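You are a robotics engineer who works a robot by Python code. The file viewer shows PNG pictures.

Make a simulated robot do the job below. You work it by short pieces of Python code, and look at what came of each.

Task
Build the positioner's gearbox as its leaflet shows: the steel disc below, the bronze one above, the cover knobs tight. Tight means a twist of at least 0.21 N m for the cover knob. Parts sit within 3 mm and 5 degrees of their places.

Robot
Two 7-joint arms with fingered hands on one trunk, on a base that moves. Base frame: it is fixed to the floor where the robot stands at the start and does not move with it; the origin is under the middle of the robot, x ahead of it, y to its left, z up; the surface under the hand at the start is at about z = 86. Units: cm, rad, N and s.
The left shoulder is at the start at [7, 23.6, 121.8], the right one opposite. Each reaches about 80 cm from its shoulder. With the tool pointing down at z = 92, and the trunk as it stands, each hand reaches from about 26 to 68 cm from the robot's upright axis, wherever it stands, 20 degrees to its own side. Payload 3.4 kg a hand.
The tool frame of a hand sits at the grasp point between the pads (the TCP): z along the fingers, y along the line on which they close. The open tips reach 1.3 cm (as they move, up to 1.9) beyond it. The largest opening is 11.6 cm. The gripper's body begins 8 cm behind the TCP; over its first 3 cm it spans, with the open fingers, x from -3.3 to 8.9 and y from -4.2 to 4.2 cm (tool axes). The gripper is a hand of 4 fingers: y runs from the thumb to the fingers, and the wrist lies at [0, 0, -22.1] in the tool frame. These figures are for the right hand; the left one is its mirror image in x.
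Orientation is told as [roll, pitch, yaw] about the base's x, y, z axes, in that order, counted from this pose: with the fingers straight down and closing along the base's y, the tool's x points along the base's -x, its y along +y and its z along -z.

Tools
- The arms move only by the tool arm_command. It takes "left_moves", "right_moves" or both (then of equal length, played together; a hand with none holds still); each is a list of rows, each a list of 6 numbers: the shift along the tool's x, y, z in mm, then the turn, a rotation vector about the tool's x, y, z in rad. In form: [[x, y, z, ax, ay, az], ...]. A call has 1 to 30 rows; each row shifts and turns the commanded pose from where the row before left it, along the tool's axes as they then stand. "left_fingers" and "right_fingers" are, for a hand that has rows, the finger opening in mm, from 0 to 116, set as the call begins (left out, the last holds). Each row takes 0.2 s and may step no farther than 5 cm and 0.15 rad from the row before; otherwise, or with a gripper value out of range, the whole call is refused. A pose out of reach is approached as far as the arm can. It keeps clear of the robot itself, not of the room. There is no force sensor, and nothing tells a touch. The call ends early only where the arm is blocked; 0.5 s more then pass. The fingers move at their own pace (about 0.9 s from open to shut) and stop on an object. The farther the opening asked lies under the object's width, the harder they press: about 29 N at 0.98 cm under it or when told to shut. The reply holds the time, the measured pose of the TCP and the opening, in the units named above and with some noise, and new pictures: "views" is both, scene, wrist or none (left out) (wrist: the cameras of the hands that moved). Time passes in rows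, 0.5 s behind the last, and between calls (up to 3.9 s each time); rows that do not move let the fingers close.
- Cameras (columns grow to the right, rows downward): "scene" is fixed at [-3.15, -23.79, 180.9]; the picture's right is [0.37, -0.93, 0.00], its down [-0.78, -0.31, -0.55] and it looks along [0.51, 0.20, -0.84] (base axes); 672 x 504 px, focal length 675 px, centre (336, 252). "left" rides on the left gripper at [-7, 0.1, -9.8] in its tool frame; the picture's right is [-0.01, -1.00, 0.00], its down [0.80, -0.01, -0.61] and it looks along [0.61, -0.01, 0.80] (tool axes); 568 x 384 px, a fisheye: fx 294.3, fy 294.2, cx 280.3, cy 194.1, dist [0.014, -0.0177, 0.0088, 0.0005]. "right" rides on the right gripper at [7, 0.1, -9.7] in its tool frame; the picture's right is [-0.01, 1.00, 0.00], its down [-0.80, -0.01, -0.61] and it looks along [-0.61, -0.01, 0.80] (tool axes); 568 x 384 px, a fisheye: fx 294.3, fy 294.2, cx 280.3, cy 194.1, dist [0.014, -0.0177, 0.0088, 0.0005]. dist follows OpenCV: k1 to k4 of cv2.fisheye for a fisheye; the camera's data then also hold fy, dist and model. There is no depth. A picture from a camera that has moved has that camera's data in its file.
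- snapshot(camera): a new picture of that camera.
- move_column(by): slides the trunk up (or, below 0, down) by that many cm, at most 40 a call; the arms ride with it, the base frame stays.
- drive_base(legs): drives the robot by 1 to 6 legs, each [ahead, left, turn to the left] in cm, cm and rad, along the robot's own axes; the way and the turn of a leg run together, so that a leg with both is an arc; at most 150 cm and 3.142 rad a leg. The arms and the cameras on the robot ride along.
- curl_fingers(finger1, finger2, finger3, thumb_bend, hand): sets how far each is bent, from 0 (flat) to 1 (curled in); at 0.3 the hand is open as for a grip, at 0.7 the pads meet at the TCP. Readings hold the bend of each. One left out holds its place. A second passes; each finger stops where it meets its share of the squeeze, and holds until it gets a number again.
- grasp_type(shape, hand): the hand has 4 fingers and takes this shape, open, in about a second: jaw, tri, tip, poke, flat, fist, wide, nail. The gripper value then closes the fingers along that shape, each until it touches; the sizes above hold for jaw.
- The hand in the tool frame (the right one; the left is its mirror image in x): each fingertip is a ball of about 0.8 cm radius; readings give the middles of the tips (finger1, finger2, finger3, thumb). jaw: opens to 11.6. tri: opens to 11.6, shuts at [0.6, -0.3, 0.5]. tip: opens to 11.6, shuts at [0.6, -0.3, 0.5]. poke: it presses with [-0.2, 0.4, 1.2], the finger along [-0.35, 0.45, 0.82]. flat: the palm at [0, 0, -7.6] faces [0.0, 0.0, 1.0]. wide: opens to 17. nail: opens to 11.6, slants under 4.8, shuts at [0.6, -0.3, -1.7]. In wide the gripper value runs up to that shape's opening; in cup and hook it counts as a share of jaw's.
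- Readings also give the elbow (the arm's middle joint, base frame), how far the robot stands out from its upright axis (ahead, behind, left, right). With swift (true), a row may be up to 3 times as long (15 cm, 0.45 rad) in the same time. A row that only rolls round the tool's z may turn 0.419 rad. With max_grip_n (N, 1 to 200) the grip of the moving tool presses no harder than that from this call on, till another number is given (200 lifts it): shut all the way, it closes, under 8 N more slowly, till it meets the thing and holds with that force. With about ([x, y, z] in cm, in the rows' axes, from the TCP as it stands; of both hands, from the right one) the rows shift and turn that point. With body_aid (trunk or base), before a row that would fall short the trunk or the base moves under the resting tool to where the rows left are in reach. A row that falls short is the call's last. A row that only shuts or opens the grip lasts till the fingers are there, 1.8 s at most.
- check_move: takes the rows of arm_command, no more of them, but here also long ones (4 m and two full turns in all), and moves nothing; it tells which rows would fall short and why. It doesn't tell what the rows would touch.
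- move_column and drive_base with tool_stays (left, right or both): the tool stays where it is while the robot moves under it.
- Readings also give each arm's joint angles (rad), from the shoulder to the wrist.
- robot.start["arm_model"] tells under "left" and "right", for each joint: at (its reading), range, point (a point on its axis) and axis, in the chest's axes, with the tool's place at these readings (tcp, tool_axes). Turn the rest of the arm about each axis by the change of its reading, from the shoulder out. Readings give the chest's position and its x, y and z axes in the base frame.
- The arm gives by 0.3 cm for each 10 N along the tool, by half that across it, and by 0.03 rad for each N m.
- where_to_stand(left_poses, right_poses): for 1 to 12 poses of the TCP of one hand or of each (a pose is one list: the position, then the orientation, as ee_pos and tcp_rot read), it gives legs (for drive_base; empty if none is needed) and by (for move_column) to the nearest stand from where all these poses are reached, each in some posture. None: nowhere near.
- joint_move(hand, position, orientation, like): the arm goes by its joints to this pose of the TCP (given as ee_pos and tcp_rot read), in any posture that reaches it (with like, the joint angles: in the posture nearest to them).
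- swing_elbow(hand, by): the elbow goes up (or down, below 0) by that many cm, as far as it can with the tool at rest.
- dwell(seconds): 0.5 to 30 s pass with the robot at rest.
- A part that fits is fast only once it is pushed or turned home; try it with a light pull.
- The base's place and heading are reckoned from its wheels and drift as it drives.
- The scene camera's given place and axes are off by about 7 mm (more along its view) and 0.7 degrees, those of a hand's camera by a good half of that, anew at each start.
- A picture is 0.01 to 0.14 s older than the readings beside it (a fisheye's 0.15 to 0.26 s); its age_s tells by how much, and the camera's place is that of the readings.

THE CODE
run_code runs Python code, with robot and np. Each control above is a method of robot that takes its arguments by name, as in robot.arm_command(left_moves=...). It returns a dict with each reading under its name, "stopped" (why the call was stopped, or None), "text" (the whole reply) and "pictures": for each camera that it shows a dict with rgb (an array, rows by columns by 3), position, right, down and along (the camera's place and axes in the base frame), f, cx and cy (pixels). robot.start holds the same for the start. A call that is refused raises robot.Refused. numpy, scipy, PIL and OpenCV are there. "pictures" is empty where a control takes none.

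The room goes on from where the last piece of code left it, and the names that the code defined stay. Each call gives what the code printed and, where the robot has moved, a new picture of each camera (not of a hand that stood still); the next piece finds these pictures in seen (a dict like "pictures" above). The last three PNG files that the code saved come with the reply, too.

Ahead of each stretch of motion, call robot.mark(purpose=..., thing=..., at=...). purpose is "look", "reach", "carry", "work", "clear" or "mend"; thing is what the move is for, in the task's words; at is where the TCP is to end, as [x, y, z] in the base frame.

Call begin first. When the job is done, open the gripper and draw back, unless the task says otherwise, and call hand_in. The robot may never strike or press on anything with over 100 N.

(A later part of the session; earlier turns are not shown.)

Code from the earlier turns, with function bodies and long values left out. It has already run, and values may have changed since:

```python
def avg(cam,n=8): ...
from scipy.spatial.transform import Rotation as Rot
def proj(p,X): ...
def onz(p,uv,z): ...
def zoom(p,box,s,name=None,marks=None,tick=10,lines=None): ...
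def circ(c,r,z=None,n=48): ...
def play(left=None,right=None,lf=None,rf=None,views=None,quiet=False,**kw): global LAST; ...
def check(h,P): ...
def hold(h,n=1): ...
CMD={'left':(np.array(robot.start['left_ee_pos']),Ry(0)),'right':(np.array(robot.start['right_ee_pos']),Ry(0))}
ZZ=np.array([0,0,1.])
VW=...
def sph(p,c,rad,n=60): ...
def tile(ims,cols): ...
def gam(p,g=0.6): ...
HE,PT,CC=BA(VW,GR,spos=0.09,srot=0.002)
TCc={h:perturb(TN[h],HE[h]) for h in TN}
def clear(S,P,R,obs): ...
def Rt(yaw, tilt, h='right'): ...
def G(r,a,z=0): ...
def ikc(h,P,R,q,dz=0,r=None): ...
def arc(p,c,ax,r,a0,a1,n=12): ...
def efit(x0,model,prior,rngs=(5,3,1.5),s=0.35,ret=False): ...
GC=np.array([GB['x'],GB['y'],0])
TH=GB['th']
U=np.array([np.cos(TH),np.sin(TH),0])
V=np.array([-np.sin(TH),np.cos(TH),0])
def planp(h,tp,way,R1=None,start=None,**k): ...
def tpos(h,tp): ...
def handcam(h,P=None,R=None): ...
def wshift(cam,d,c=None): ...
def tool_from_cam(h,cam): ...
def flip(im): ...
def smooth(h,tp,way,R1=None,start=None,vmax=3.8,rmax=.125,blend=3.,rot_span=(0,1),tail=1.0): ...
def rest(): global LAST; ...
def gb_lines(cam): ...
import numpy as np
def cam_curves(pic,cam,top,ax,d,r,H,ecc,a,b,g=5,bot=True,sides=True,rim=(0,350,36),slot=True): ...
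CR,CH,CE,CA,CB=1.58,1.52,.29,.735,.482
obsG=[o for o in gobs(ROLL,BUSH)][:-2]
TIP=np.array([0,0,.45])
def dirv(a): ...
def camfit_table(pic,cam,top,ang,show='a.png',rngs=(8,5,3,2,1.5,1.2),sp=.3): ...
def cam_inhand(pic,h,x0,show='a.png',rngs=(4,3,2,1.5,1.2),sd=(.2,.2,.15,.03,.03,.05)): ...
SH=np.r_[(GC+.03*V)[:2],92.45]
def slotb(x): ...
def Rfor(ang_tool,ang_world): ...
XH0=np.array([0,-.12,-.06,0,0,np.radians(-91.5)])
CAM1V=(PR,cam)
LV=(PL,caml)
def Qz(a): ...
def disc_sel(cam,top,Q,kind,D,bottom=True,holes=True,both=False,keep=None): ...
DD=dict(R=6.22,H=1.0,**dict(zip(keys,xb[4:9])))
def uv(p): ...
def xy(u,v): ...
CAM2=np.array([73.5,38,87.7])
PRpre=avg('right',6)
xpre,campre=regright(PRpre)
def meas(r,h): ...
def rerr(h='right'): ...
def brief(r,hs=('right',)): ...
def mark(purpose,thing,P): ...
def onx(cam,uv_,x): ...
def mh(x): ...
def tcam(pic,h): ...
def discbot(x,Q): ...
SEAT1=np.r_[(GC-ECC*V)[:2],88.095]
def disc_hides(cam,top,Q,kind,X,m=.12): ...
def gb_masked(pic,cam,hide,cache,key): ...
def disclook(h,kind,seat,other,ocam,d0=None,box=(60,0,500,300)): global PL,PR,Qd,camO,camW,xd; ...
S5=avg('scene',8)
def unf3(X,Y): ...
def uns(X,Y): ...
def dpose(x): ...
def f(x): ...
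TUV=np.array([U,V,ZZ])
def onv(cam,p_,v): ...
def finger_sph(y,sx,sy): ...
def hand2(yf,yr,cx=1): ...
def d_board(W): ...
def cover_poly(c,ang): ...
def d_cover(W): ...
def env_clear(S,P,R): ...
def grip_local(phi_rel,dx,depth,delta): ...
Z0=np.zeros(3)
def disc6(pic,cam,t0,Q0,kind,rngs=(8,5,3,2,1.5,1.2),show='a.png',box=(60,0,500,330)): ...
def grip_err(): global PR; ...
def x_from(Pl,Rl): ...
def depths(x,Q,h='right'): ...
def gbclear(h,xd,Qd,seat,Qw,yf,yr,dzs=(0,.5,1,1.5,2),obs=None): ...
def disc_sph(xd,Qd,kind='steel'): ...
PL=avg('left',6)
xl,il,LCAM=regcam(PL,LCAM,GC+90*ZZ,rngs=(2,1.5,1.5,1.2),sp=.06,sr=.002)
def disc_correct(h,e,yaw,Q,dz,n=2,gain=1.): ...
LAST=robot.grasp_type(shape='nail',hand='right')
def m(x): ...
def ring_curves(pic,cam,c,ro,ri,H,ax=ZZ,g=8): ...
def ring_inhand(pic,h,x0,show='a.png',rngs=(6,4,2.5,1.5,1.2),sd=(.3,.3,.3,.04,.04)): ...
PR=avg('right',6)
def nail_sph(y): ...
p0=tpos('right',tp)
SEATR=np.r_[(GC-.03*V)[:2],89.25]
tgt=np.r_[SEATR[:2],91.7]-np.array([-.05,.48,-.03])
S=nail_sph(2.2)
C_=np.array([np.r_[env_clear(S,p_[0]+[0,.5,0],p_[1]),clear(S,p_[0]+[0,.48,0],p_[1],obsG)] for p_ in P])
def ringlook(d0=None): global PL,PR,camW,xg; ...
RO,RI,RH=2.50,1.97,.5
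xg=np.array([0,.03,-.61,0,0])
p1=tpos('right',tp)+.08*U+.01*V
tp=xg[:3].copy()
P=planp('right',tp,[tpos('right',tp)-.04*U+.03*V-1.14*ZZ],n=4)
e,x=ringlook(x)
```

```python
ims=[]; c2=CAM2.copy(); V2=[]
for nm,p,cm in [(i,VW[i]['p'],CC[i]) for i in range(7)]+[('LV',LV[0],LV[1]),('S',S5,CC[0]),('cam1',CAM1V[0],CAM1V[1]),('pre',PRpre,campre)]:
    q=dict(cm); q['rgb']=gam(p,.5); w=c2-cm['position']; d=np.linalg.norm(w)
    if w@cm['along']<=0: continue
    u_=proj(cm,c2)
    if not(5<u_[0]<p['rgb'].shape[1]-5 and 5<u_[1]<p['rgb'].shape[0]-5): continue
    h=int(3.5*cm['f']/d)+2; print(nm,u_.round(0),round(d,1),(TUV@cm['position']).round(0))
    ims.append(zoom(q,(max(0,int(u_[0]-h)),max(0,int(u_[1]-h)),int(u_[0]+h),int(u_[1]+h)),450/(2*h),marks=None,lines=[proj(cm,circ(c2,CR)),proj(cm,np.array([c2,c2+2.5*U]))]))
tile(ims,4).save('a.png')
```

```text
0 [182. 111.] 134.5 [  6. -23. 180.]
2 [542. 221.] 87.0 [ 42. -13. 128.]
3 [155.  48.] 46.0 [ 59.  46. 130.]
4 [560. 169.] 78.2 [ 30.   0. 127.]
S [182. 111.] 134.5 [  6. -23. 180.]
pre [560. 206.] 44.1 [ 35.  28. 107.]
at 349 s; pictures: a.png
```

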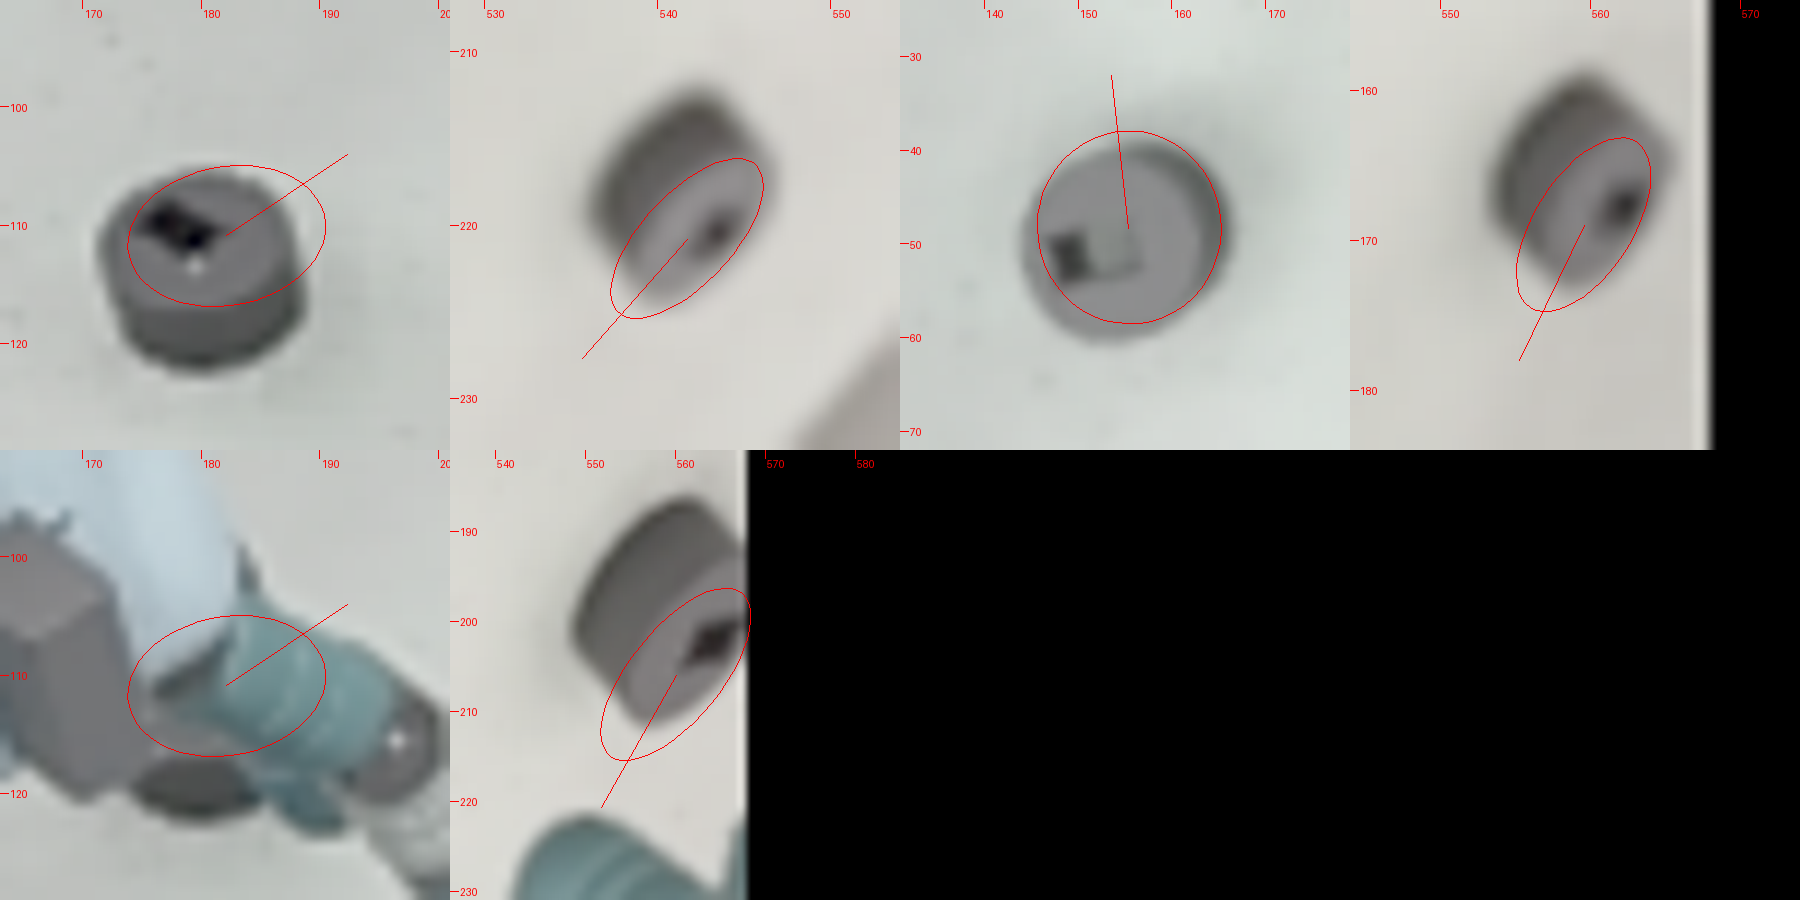

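```python
vs=[(VW[0]['p'],CC[0]),(VW[3]['p'],CC[3]),(PRpre,campre)]
def mc2(x):
    M=[]
    for k,(p,cm) in enumerate(vs): M+=cam_curves(p,wshift(cm,np.r_[x[3+2*k:5+2*k],0,0,0,0]),np.r_[x[:2],87.69],ZZ,dirv(x[2]),CR,CH,CE,CA,CB,sides=False,slot=k<2,g=4)
    return M
t0=onz(CC[3],np.array([153.3,50.3]),87.69)
x2,info=efit(np.r_[t0[:2],TH-np.pi/2,np.zeros(6)],mc2,lambda x:x[3:]/.15,rngs=(2,1.5,1.2)); print(x2.round(2),np.degrees(x2[2]-TH),info['n'],info['med'])
ims=[]
for p,cm in vs:
    ls=[proj(m_[1],m_[2]) for m_ in mc2(x2) if m_[0] is p]; c=np.vstack(ls).mean(0).astype(int); ims.append(zoom(dict(p,rgb=gam(p,.5)),(c[0]-16,c[1]-16,c[0]+16,c[1]+16),16,lines=ls))
tile(ims,3).save('a.png'); CAM2=np.r_[x2[:2],87.69]; CAM2A=x2[2]; print(uv(CAM2))
qL=np.array(LAST['left_joint angles']); print(qL, np.degrees(np.arctan2(*(TUV@CMD['left'][1][:,0])[[1,0]])))
print([ (y_, (TUV@Rt(y_,0)[:,0]).round(1)) for y_ in (0,90)], TCc['left']['position'])
for nm,P_,yws in(('pick',CAM2,(0,180,-180)),('place',G(0,0,92),(0,180,-180))):
    for yw in yws:
        q0=qL.copy(); q0[6]=np.clip(qL[6]-np.radians(yw-90),-2.9,2.9)
        q,er,mg=ikc('left',P_,Rt(yw,0),q0); print(nm,yw,q.round(2),round(er,2),mg.min().round(2))
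```

```text
[73.25 38.45 -1.87 -0.02 -0.03 -0.09 -0.02  0.16  0.05] -84.49122980767312 178 0.10618714623629771
[52.67490742 63.78908557]
[ 1.499  1.019 -1.66   2.091 -1.667  1.454  0.782] -89.69294130406081
[(0, array([-1., -0.,  0.])), (90, array([-0., -1.,  0.]))] [-7.20856732 -0.09237303 -9.45333526]
pick 0 [ 1.71  0.62 -2.3   1.25  1.95 -1.01  1.72] 0.0 0.27
pick 180 [ 1.3   0.75 -1.6   1.25 -1.67  1.31  1.77] 0.0 0.7
pick -180 [ 1.3   0.75 -1.6   1.25 -1.67  1.31  1.77] 0.0 0.7
place 0 [ 1.42  0.25 -1.72  1.89  1.39 -1.42  2.93] 0.0 0.08
place 180 [ 1.38  0.25 -1.69  1.9  -1.78  1.45  2.92] 0.0 0.08
place -180 [ 1.42  0.25 -1.72  1.9  -1.76  1.42  2.93] 0.0 0.08
at 349 s; pictures: a.png
```

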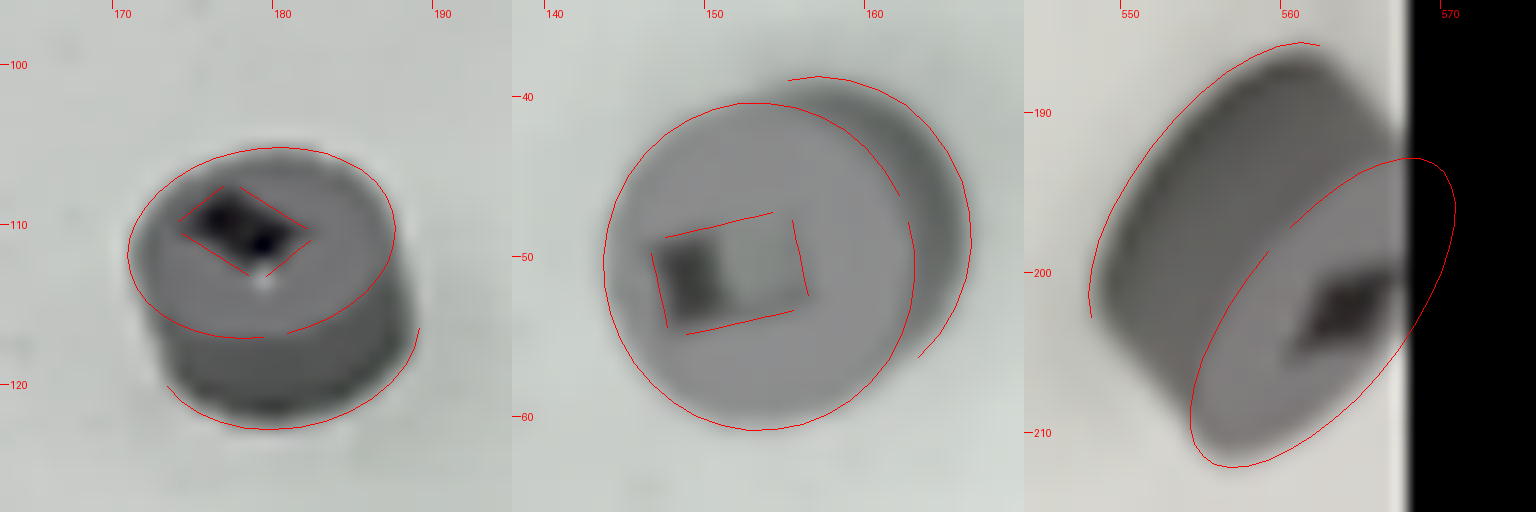

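```python
p0=CMD['right'][0]; park=np.r_[xy(55.5,7),96.6]-np.array([0,.5,0])
PRt=planp('right',Z0,[p0-.15*U+.4*ZZ],n=1); PRt+=smooth('right',Z0,[p0-.15*U+7*ZZ,np.r_[xy(51,17),97.],park],Rt(121,0),start=PRt[-1],blend=2.5,rot_span=(.22,1),rmax=.145)
tgt=np.r_[CAM2[:2],87.5]; Rl=Rt(np.degrees(CAM2A-TH)+270,0)
PLt=smooth('left',TIP,[np.r_[xy(51,62),94.5],np.r_[tgt[:2],92.],tgt],Rl,blend=3,rot_span=(0,.75),vmax=2.5)
print(len(PRt),len(PLt),check('right',PRt),check('left',PLt))
S=nail_sph(2.6); print(np.array([np.r_[env_clear(S,p_[0]+[0,.5,0],p_[1])[:2],clear(S,p_[0]+[0,.48,0],p_[1],obsG)] for p_ in PRt]).round(1).T)
print(np.array([TUV@p_[0] for p_ in PLt]).round(1).T)
```

```text
23 21 every row is in reach
right fingertips at the last pose, as now bent (base frame): [[52.0, -16.8, 98.3], [51.5, -13.0, 98.3], [56.6, -12.2, 98.3], [57.2, -16.0, 98.3]] every row is in reach
left fingertips at the last pose, as now bent (base frame): [[69.2, 33.8, 87.4], [72.9, 32.7, 87.4], [76.7, 45.3, 87.4], [73.0, 46.4, 87.4]]
[[14.8 14.9 15.4 16.1 16.8 17.  16.1 15.  13.8 12.4 11.1  9.8  8.8  7.9  7.2  6.8  6.5  6.5  6.5  6.8  7.1  7.3  7.4]
 [17.5 17.6 18.  18.6 19.1 19.  17.9 16.6 15.6 14.7 13.6 12.8 12.1 11.2 10.2  9.3  8.6  8.1  7.8  7.7  7.6  7.6  7.6]
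 [ 0.3  0.4  1.1  2.5  3.9  5.1  5.6  5.7  5.7  5.8  6.1  6.5  6.8  7.4  8.1  9.1 10.2 11.6 13.1 14.7 16.1 16.8 17.1]]
[[42.3 42.9 43.6 44.4 45.1 45.9 46.6 47.4 48.1 48.9 49.6 50.4 51.1 51.7 52.2 52.6 52.7 52.7 52.7 52.7 52.7]
 [51.7 52.4 53.2 54.1 55.  55.9 56.8 57.7 58.6 59.5 60.4 61.3 62.1 62.8 63.3 63.7 63.8 63.8 63.8 63.8 63.8]
 [96.2 96.1 96.  95.9 95.8 95.7 95.6 95.5 95.4 95.3 95.1 95.  94.5 93.8 92.9 91.9 90.7 89.5 88.7 88.2 88. ]]
at 349 s; pictures: scene
```

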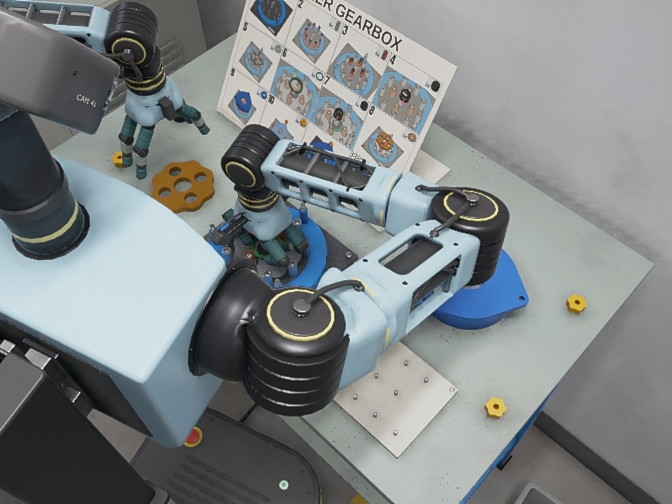

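```python
PLt=PLt+[PLt[-1]]*(len(PRt)-len(PLt))
mark('reach','black cam (upper)',PLt[-1][0])
play(left=PLt,right=PRt,lf=33); rest(); brief(LAST,('left','right'))
PL=avg('left',4); camg=handcam('left',*meas(LAST,'left'))
t1,a1=camfit_table(PL,camg,CAM2,CAM2A,rngs=(12,8,5,3,2,1.5,1.2))
Pf,Rf=meas(LAST,'left'); print('cam top in tool',(Rf.T@(t1-Pf)).round(3), 'bulge dir in tool',np.degrees(np.arctan2(*(Rf.T@dirv(a1))[[1,0]])))
tc=tcam(PL,'left'); flip(zoom(PL,(170,80,400,270),5,lines=[proj(tc,sph(tc,np.array(t_),.82)) if False else proj(tc,arc(tc,np.array(t_),(np.array(t_)-tc['position'])/np.linalg.norm(np.array(t_)-tc['position'])+[0,1e-3,0],.82,0,360,40)) for t_ in LAST['left_fingertips']])).save('b.png')
```

```text
left t=354.0 pos [73.21 38.59 87.9 ] err [-0.04  0.14 -0.05] [ 0.07  0.04 -0.15] w 3.16 stopped None
   tips [[-1.86, 2.55, 0.48], [1.88, 2.49, 0.5], [1.85, -2.51, 0.44], [-1.87, -2.33, 0.51]] q [1.316, 0.791, -1.623, 1.29, -1.658, 1.299, 1.874]
right t=354.0 pos [ 53.98 -15.    96.53] err [ 0.1   0.51 -0.07] [0.06 0.01 0.02] w 3.82 stopped None
   tips [[1.95, 2.61, -1.62], [-1.86, 2.58, -1.51], [-1.94, -2.61, -1.62], [1.93, -2.6, -1.61]] q [1.405, 1.199, -1.517, 2.11, 1.464, -1.539, -2.468]
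left t=354.5 pos [73.2  38.58 87.92] err [-0.05  0.13 -0.03] [ 0.07  0.04 -0.15] w 3.16 stopped None
   tips [[-1.86, 2.55, 0.48], [1.88, 2.49, 0.5], [1.85, -2.51, 0.44], [-1.87, -2.33, 0.51]] q [1.316, 0.791, -1.623, 1.29, -1.658, 1.299, 1.874]
right t=354.5 pos [ 53.97 -15.01  96.5 ] err [ 0.09  0.5  -0.1 ] [ 0.12 -0.04  0.02] w 3.82 stopped None
   tips [[1.95, 2.61, -1.62], [-1.86, 2.58, -1.51], [-1.94, -2.61, -1.62], [1.93, -2.6, -1.61]] q [1.405, 1.201, -1.517, 2.112, 1.463, -1.538, -2.466]
cam fit [-0.027  0.264 -0.114  0.013] 75 0.22
cam top in tool [-0.017 -0.138  0.344] bulge dir in tool 89.08381117219697
at 354 s; pictures: scene, right, left, a.png, b.png
```

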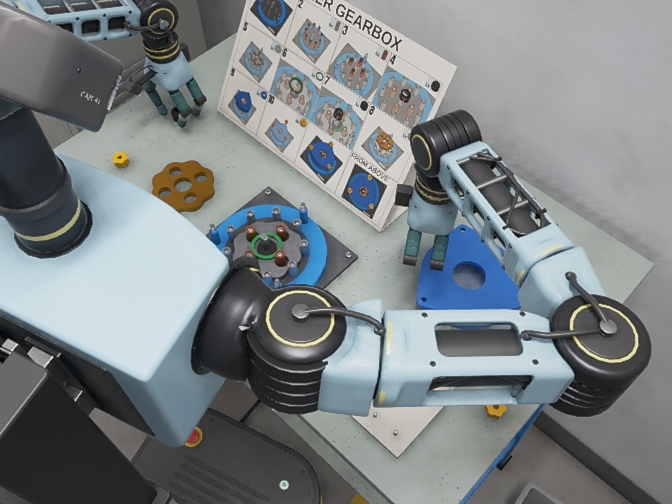

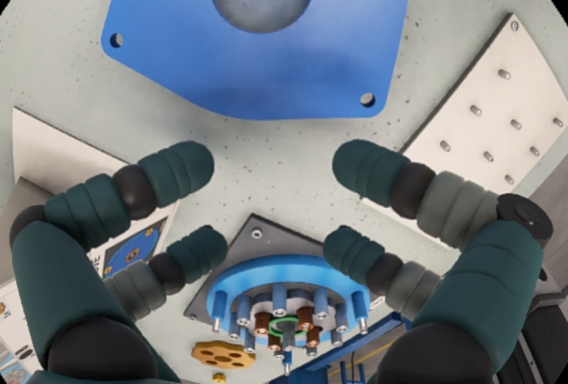

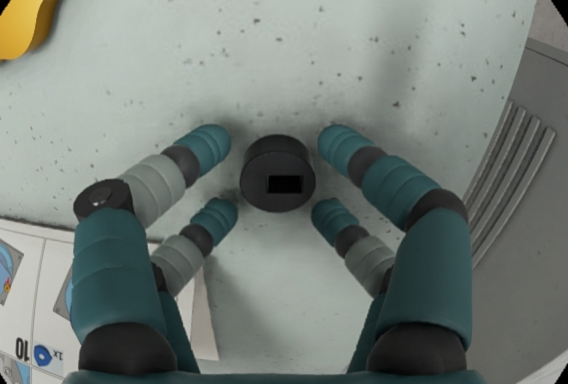

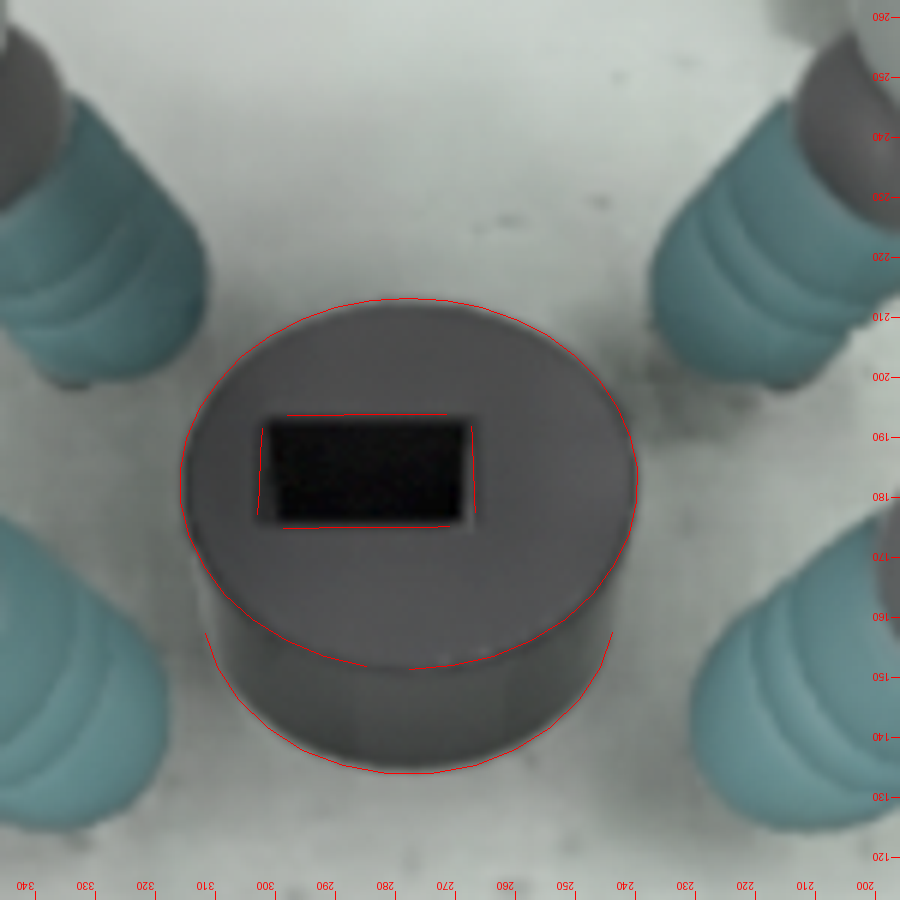

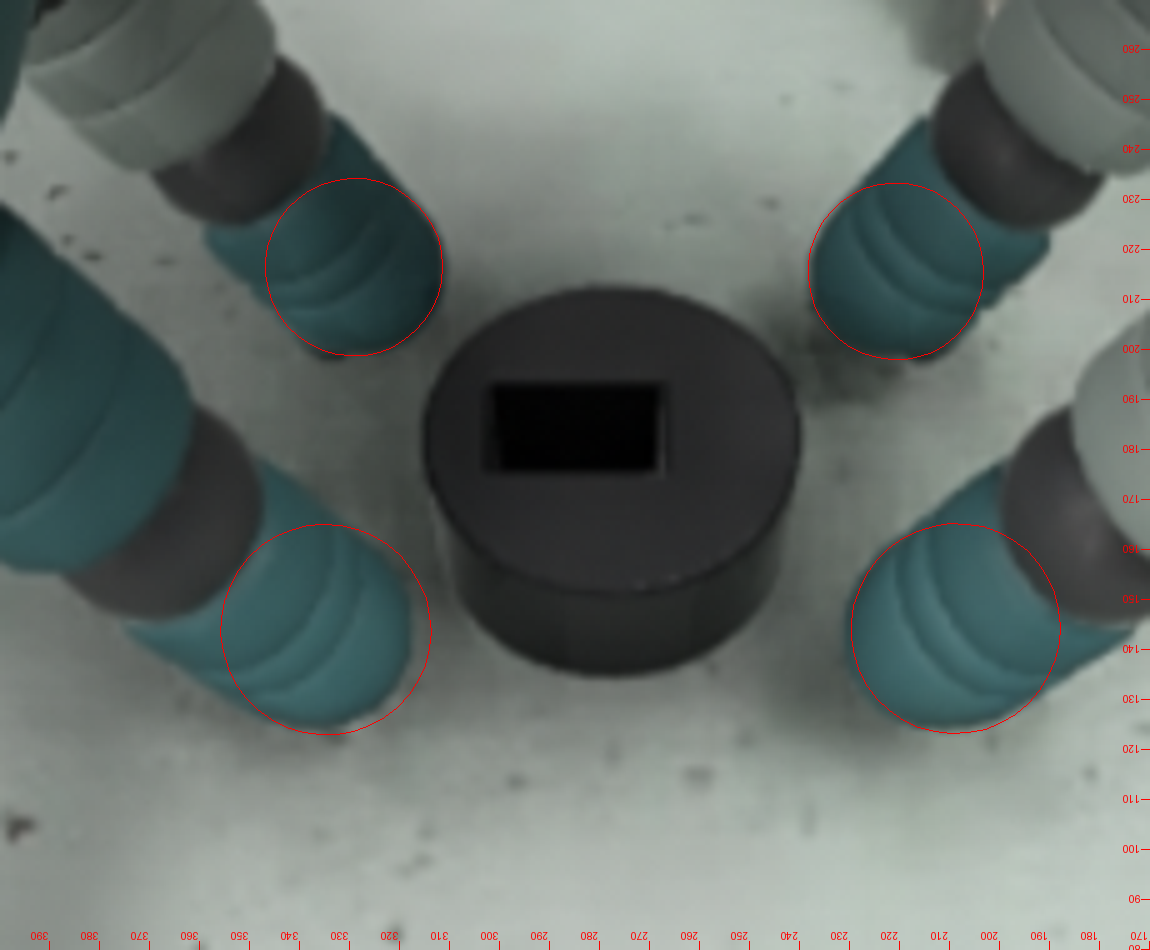

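```python
PRs=avg('right',6); Pm,Rm=meas(LAST,'right'); top=SEAT1+1.12*ZZ; cam0=handcam('right',Pm,Rm); cache={}
def reg_side(pic,cam0,x0=None,ztop=89.3,sp=.2,sr=.008,rngs=(3,2,1.5,1.2)):
    cache={}; x0=np.zeros(6) if x0 is None else x0; c=GC+90*ZZ
    x,info=efit(x0,lambda x:gb_masked(pic,wshift(cam0,x,c),lambda X:disc_hides(cam0,SEAT1+1.12*ZZ,Qz(TH),'steel',X)&(X[:,2]<ztop),cache,0),lambda x:np.r_[x[:3]/sp,x[3:]/sr],rngs=rngs)
    return x,info,wshift(cam0,x,c)
x,info,RCAM=reg_side(PRs,cam0); print(x.round(3),info['n'],info['med'])
flip(zoom(PRs,(190,230,390,384),7,lines=gb_lines(RCAM)+[proj(RCAM,circ(GC+89.75*ZZ,RO))])).save('b.png'); COVV=(PRs,RCAM)
R0_=CMD['left'][1]; R1_=R0_@Rot.from_rotvec([0,0,np.radians(-.9)]).as_matrix()
P=planp('left',TIP,[tpos('left',TIP)+R0_@np.array([-.02,-.12,.44])],R1_,n=2)
play(left=P+[P[-1]],quiet=True); play(left=hold('left',4),lf=0,max_grip_n=8); rest()
PL=avg('left',4); xh=cam_inhand(PL,'left',[0,0,-.08,0,0,np.pi/2],sd=(.06,.2,.08,.01,.01,.05))
```

```text
[-0.085 -0.073  0.032 -0.005 -0.002  0.001] 303 0.1948797851134624
left t=357.5 pos [73.07 38.84 87.35] err [-0.2   0.27 -0.16] [0.2  0.06 0.04] w 0.35 stopped None
   tips [[-1.88, 0.85, 0.22], [1.92, 1.3, 0.55], [1.89, -1.24, 0.53], [-1.94, -0.52, 0.36]] q [1.306, 0.796, -1.625, 1.286, -1.66, 1.286, 1.883]
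in hand [ 0.186  0.092 -0.072] [ 0.  -0.3 83.9] 27 0.17
at 358 s; pictures: scene, left, b.png, a.png
```

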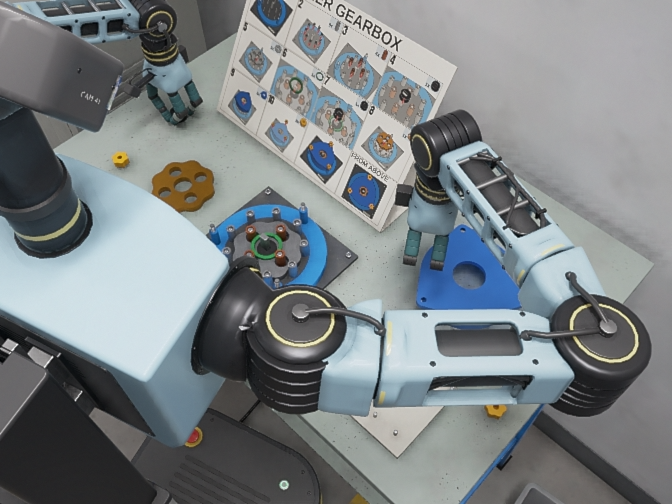

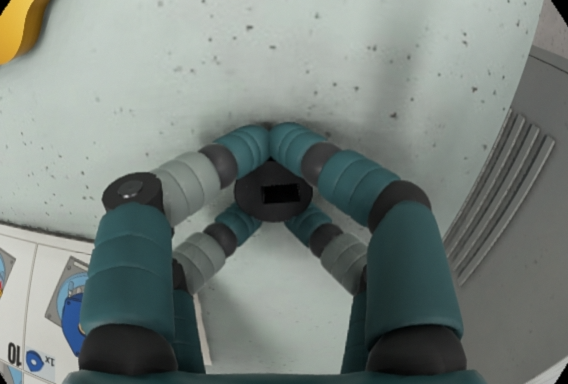

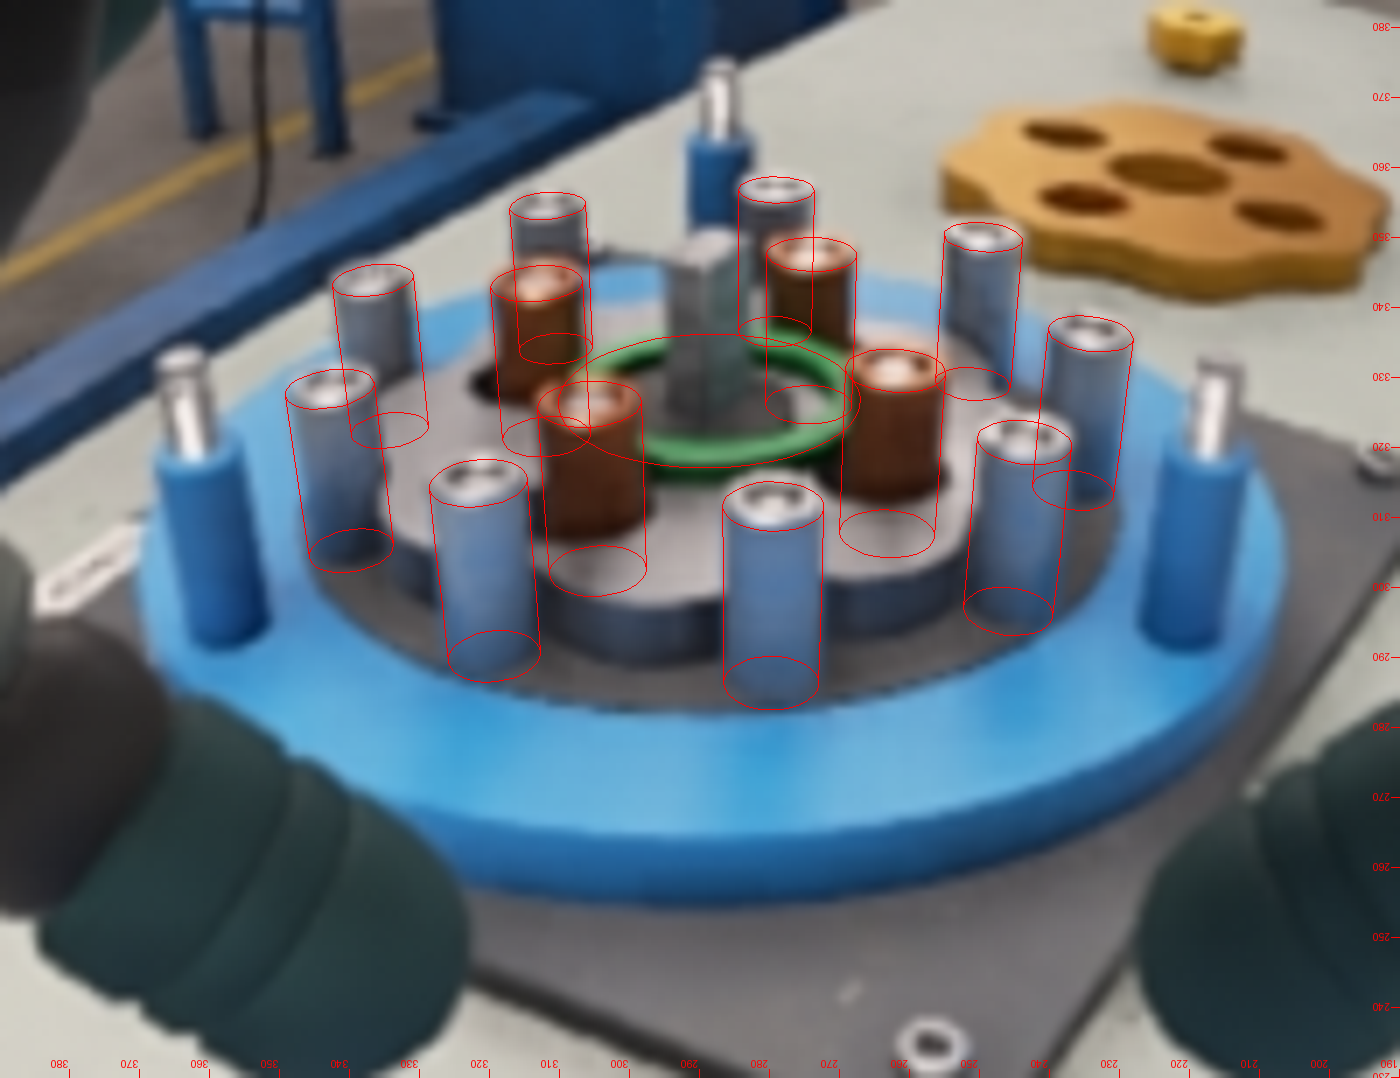

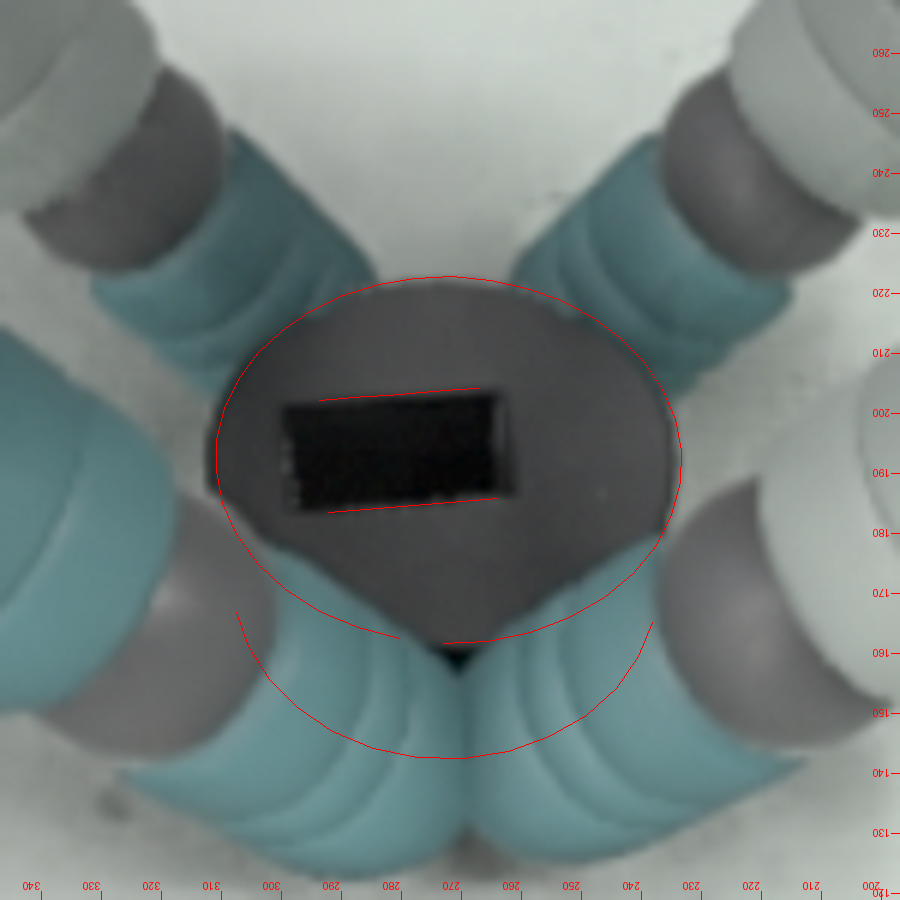

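```python
import inspect
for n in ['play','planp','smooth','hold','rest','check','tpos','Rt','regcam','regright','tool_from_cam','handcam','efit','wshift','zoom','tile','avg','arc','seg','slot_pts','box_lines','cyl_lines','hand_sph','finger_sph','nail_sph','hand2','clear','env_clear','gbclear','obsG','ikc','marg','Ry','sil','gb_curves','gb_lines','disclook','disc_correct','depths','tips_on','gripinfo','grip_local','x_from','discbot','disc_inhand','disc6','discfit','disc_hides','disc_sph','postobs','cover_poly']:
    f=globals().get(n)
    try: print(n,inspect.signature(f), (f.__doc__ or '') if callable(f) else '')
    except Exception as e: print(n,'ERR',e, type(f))
print(XH0,SH,CR,CH,CE,CA,CB,TIP,Z0)
print(LAST['left_fingertips'],LAST['left_joint angles'],LAST['right_joint angles'])
p=avg('left',3); s=robot.snapshot(camera='scene')
from PIL import Image
Image.fromarray(np.clip(p['rgb'],0,255).astype('uint8')).resize((1136,768)).save('a.png')
Image.fromarray(s['pictures']['scene']['rgb']).save('b.png')
p=avg('right',3); Image.fromarray(np.clip(p['rgb'],0,255).astype('uint8')).resize((1136,768)).save('c.png')
```

```text
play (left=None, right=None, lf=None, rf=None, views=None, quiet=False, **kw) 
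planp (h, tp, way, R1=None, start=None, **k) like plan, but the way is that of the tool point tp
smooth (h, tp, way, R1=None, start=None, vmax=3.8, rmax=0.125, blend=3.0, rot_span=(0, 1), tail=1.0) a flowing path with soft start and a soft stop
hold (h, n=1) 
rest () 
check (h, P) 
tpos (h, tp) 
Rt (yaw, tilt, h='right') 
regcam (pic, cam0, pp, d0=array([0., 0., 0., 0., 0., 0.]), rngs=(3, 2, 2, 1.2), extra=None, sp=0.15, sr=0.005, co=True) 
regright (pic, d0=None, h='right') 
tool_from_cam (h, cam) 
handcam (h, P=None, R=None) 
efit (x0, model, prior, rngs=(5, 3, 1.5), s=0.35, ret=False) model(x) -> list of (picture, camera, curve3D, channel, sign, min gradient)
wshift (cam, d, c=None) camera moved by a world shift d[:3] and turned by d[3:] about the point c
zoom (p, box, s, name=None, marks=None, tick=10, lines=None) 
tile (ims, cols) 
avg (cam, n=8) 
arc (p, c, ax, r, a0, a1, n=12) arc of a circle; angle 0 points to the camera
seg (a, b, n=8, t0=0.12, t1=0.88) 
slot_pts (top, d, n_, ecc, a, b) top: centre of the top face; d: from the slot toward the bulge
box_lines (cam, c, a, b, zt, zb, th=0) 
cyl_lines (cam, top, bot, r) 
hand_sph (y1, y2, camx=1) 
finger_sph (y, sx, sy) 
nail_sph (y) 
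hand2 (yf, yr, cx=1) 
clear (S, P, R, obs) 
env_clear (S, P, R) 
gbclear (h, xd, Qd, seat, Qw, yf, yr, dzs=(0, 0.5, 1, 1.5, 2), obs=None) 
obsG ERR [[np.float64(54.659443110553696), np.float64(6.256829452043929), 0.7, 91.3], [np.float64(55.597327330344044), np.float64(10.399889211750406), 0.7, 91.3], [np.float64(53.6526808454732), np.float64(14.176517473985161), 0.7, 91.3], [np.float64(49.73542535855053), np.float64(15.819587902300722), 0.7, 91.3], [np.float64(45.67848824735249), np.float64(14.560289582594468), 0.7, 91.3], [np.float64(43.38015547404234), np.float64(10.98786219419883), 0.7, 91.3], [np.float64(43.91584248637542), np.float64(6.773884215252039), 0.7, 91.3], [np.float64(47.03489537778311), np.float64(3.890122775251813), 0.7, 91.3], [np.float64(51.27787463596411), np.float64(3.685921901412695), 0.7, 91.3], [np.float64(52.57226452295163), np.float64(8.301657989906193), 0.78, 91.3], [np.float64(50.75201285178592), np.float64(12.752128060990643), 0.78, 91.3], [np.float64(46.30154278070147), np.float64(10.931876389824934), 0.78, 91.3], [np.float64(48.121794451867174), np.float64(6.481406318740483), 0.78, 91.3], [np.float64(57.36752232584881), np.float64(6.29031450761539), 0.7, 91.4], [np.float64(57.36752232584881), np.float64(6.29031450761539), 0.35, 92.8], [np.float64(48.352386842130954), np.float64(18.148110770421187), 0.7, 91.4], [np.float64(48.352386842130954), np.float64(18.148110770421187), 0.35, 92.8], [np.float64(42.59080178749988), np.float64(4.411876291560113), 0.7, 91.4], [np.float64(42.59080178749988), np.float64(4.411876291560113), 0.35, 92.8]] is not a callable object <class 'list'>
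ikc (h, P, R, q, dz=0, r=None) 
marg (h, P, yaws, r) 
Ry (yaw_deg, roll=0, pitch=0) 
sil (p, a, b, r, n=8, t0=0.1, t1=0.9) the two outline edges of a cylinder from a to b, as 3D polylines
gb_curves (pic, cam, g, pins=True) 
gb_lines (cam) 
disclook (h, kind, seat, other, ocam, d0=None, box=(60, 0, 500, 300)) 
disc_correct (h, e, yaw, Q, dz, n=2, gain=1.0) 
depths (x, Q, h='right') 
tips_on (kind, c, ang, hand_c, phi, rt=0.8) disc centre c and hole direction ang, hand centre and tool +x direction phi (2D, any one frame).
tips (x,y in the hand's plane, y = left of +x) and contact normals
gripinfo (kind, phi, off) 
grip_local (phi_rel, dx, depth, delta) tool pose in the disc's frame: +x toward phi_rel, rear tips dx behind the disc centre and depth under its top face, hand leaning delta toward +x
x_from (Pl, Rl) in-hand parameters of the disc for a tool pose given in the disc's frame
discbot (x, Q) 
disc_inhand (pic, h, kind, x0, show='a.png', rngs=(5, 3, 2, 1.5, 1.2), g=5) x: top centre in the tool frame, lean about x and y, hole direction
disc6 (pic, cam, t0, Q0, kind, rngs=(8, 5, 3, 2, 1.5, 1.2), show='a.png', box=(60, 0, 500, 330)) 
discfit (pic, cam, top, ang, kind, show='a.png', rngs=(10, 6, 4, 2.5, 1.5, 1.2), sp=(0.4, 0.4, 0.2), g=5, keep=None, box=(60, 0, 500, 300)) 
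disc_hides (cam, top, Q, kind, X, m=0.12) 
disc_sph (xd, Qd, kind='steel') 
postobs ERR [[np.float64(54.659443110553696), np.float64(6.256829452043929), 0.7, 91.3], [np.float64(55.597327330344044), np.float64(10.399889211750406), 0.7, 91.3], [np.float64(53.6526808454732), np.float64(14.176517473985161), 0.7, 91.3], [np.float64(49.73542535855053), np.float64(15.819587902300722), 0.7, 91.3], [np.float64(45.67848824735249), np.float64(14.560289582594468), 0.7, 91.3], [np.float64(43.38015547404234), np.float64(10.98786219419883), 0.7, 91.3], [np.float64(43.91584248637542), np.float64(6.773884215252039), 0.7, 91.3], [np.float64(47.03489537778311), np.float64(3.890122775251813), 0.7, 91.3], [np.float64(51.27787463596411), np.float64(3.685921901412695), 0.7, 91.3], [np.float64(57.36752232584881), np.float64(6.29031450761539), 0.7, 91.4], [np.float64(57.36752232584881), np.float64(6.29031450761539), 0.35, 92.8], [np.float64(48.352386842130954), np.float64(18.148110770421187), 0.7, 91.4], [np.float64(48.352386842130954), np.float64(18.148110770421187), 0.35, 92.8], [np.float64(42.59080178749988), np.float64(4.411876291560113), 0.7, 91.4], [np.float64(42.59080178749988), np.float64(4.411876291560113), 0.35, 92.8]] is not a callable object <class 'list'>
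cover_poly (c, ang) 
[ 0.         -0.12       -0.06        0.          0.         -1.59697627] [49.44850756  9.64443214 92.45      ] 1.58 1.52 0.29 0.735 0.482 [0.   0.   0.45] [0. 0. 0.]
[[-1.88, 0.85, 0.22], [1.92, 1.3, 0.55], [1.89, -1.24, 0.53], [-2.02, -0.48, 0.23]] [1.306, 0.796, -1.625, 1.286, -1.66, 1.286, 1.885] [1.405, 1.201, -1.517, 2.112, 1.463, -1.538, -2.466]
at 358 s; pictures: a.png, b.png, c.png
```

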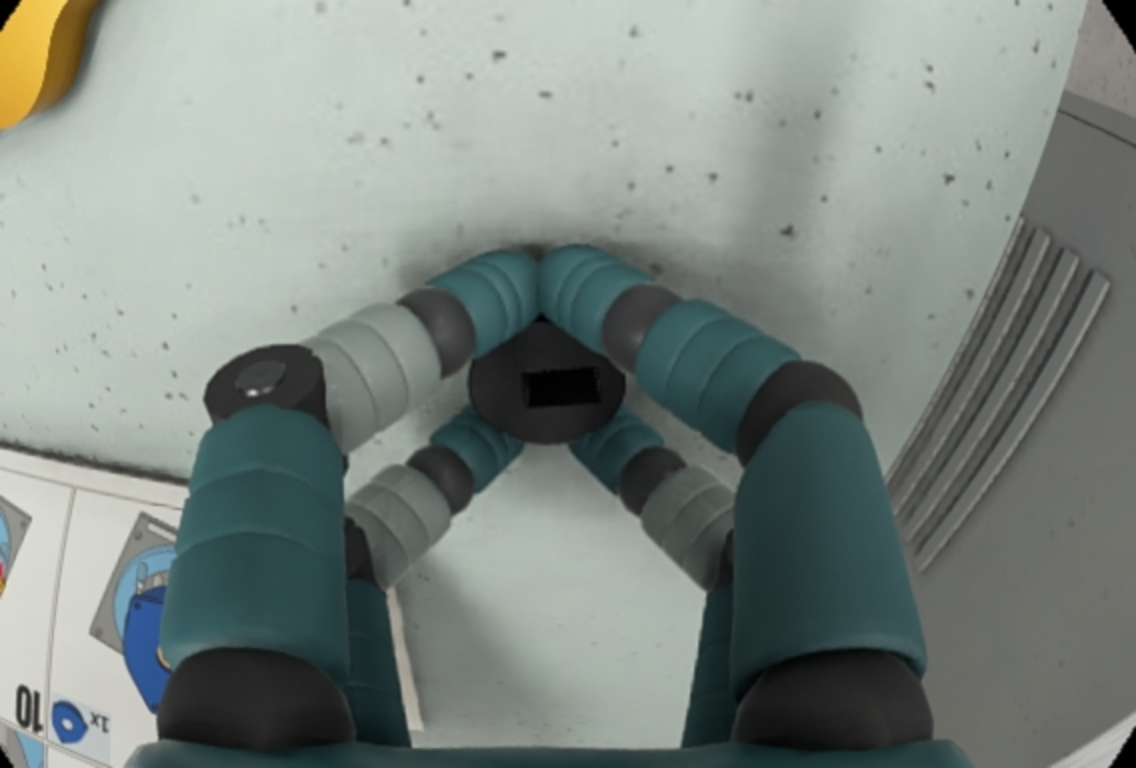

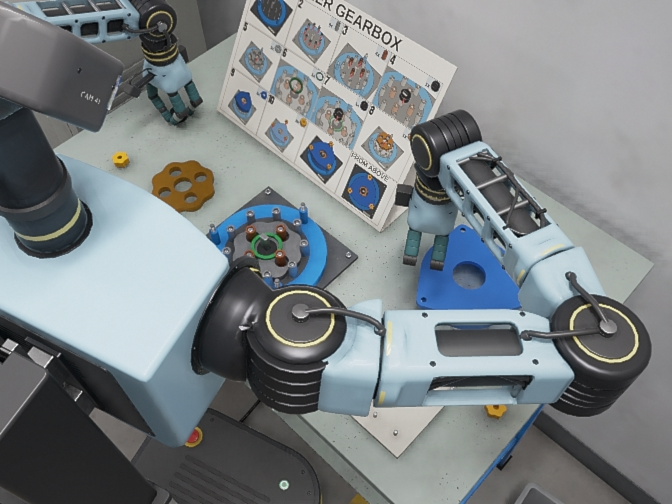

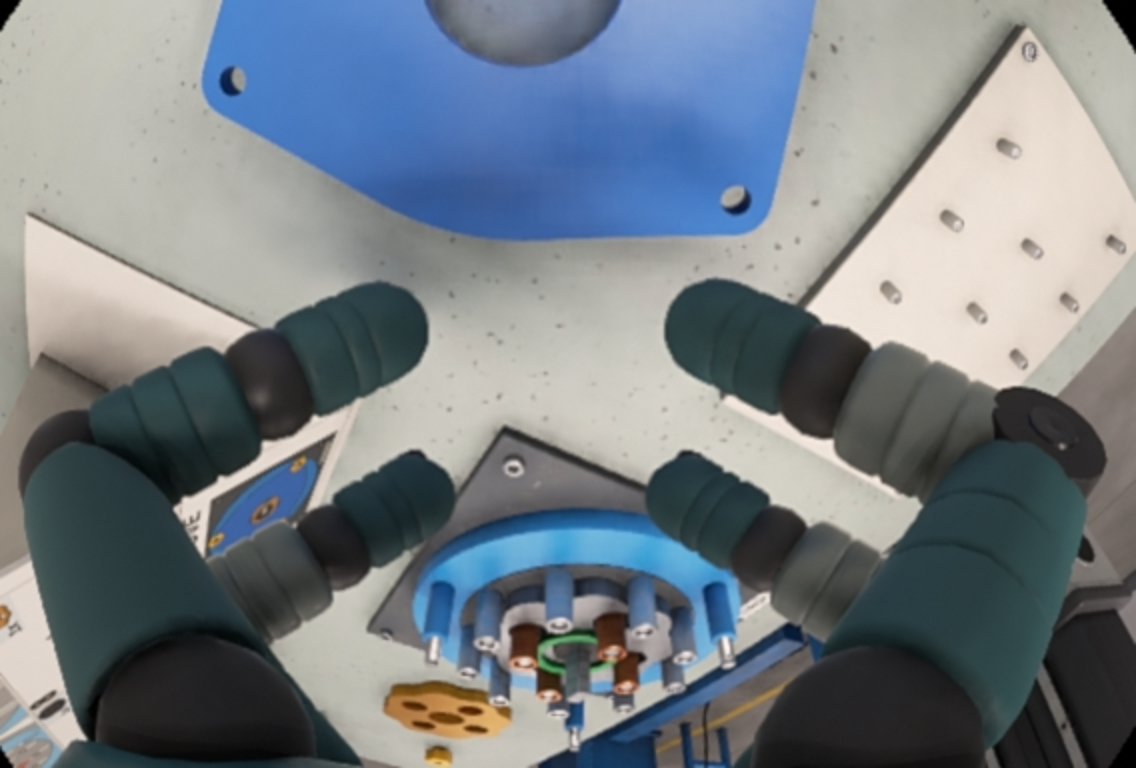

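```python
print(uv(CMD['left'][0]), uv(GC))
R0=CMD['left'][1]; R1=Rfor(xh[5],TH+np.pi/2); tp=slotb(xh)
print(np.degrees(Rot.from_matrix(R1@R0.T).as_rotvec()))
def yawof(R,h='left'):
    d=-R[:,0]; return np.degrees(np.arctan2(d@V,d@U))
print(yawof(R0),yawof(R1), tp)
import types
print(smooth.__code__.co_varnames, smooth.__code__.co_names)
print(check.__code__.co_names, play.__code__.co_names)
```

```text
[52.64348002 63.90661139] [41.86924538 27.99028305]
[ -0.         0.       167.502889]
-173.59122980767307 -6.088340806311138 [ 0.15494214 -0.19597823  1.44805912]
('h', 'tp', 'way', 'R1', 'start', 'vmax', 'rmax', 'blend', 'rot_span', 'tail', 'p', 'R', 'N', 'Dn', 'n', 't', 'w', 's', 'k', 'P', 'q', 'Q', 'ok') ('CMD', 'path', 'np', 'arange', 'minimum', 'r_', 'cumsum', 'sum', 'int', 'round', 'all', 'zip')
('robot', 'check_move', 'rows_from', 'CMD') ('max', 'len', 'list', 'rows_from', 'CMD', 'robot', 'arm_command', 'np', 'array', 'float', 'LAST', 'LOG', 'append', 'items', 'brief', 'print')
at 358 s; pictures: none, as the robot has not moved
```

```python
def ramp(n,a=3,b=4):
    t=np.arange(n)+.5; w=np.minimum(1,np.minimum(t/a,(n-t)/b)); return np.cumsum(w)/w.sum()
def spline_pts(pts,blend=3.0,N=400):
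    pts=[np.array(p,float) for p in pts]; out=[pts[0]]
    for i in range(1,len(pts)-1):
        a,b,c=pts[i-1],pts[i],pts[i+1]; la,lc=np.linalg.norm(a-b),np.linalg.norm(c-b); r=min(blend,la*(.9 if i==1 else .5),lc*(.9 if i==len(pts)-2 else .5))
        p0=b+(a-b)/la*r; p2=b+(c-b)/lc*r
        out+=[(1-t)**2*p0+2*t*(1-t)*b+t*t*p2 for t in np.linspace(0,1,12)]
    out.append(pts[-1]); out=np.array(out); s=np.r_[0,np.cumsum(np.linalg.norm(np.diff(out,axis=0),axis=1))]
    return lambda f:np.array([np.interp(f*s[-1],s,out[:,k]) for k in range(3)]),s[-1]
def turnpath(h,tp,way,dyaw,n,r0=0,r1=None,blend=3.0,a=3,b=4,start=None,Rend=None):
    "the tool point tp follows the way while the hand turns by dyaw about the upright between rows r0 and r1"
    p,R=start or CMD[h]; f,L=spline_pts([p+R@tp]+list(way),blend); r1=r1 or n; s=ramp(n,a,b); g=np.r_[np.zeros(r0),ramp(r1-r0,2,2),np.ones(n-r1)]
    w=np.zeros(3) if Rend is None else Rot.from_matrix((Qz(dyaw)@R).T@Rend).as_rotvec()
    P=[]
    for k in range(n):
        Rk=Qz(dyaw*g[k])@R@Rot.from_rotvec(w*g[k]).as_matrix(); P.append((f(s[k])-Rk@tp,Rk))
    return P
def steps(h,P,start=None):
    Q=[start or CMD[h]]+P
    return max(np.linalg.norm(a[0]-b[0]) for a,b in zip(Q[:-1],Q[1:])),max(np.linalg.norm(Rot.from_matrix(a[1].T@b[1]).as_rotvec()) for a,b in zip(Q[:-1],Q[1:]))
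p0=tpos('left',tp); dy=np.radians(yawof(R1)-yawof(R0)-360); print(np.degrees(dy))
hov=SH+np.array([0,0,.9])
way=[p0+[0,0,9.5]+(-3*U-3*V), hov+[0,0,3.0]+4*V, hov]
P=turnpath('left',tp,way,dy,30,r0=2,r1=28,blend=5)
print(steps('left',P))
S=hand2((1.3,1.3),(1.3,1.3),-1)
for k,(p,R) in enumerate(P):
    print(k,np.round(uv(p),1),round(p[2],1),round(yawof(R)),env_clear(S,p,R).round(1),round(clear(S,p,R,obsG),1))
print(check('left',P))
```

```text
-192.49711099863808
(np.float64(1.6753977813669543), np.float64(0.13998784947930137))
0 [52.6 63.8] 87.8 -174 [ 3.4 50.6  0.3] 24.9
1 [52.3 63.6] 88.5 -174 [ 3.9 50.4  1. ] 24.6
2 [51.9 63.2] 89.8 -176 [ 4.8 50.   2.3] 24.1
3 [51.4 62.7] 91.3 178 [ 6.1 49.5  3.8] 23.8
4 [50.9 62.3] 92.8 170 [ 7.1 49.1  5.3] 23.6
5 [50.4 61.6] 94.2 162 [ 8.2 48.7  6.7] 23.2
6 [49.8 60.7] 95.5 154 [ 9.2 48.1  8. ] 22.3
7 [49.3 59.4] 96.4 146 [10.  47.4  8.9] 21.2
8 [48.7 58. ] 96.9 138 [10.5 46.4  9.4] 20.0
9 [48.3 56.4] 97.1 130 [10.9 45.5  9.6] 18.7
10 [47.8 54.9] 97.2 122 [11.2 44.5  9.7] 17.4
11 [47.4 53.3] 97.2 114 [11.5 43.7  9.7] 16.1
12 [47.  51.7] 97.3 106 [12.  42.6  9.8] 14.8
13 [46.5 50.1] 97.3 98 [12.5 41.1  9.8] 13.7
14 [46.1 48.6] 97.4 90 [13.1 39.3  9.9] 12.6
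15 [45.7 47. ] 97.4 82 [13.3 37.5  9.9] 11.3
16 [45.3 45.4] 97.4 74 [13.5 35.7  9.9] 9.7
17 [44.9 43.8] 97.5 66 [13.8 34.1 10. ] 8.3
18 [44.5 42.2] 97.5 58 [14.2 32.6 10. ] 7.1
19 [44.1 40.6] 97.6 50 [14.7 31.2 10.1] 6.1
20 [43.7 39. ] 97.6 42 [15.2 30.  10.1] 5.5
21 [43.3 37.4] 97.7 34 [15.8 29.  10.2] 4.8
22 [42.9 35.8] 97.7 26 [16.3 28.  10.2] 4.4
23 [42.6 34.2] 97.5 18 [16.6 26.5 10. ] 4.1
24 [42.3 32.6] 97.1 10 [16.7 25.   9.6] 4.0
25 [42.1 31. ] 96.5 2 [16.5 23.6  9. ] 4.0
26 [42.1 29.7] 95.9 -4 [16.2 22.4  8.4] 3.3
27 [42.  28.9] 95.3 -6 [16.  21.5  7.8] 2.8
28 [42.  28.4] 94.9 -6 [15.8 21.   7.4] 2.4
29 [42.  28.2] 94.8 -6 [15.7 20.8  7.3] 2.3
every row is in reach
left fingertips at the last pose, as now bent (base frame): [[51.7, 10.4, 94.5], [48.6, 12.7, 94.3], [47.4, 10.5, 94.3], [51.2, 9.2, 94.5]]
at 358 s; pictures: scene
```

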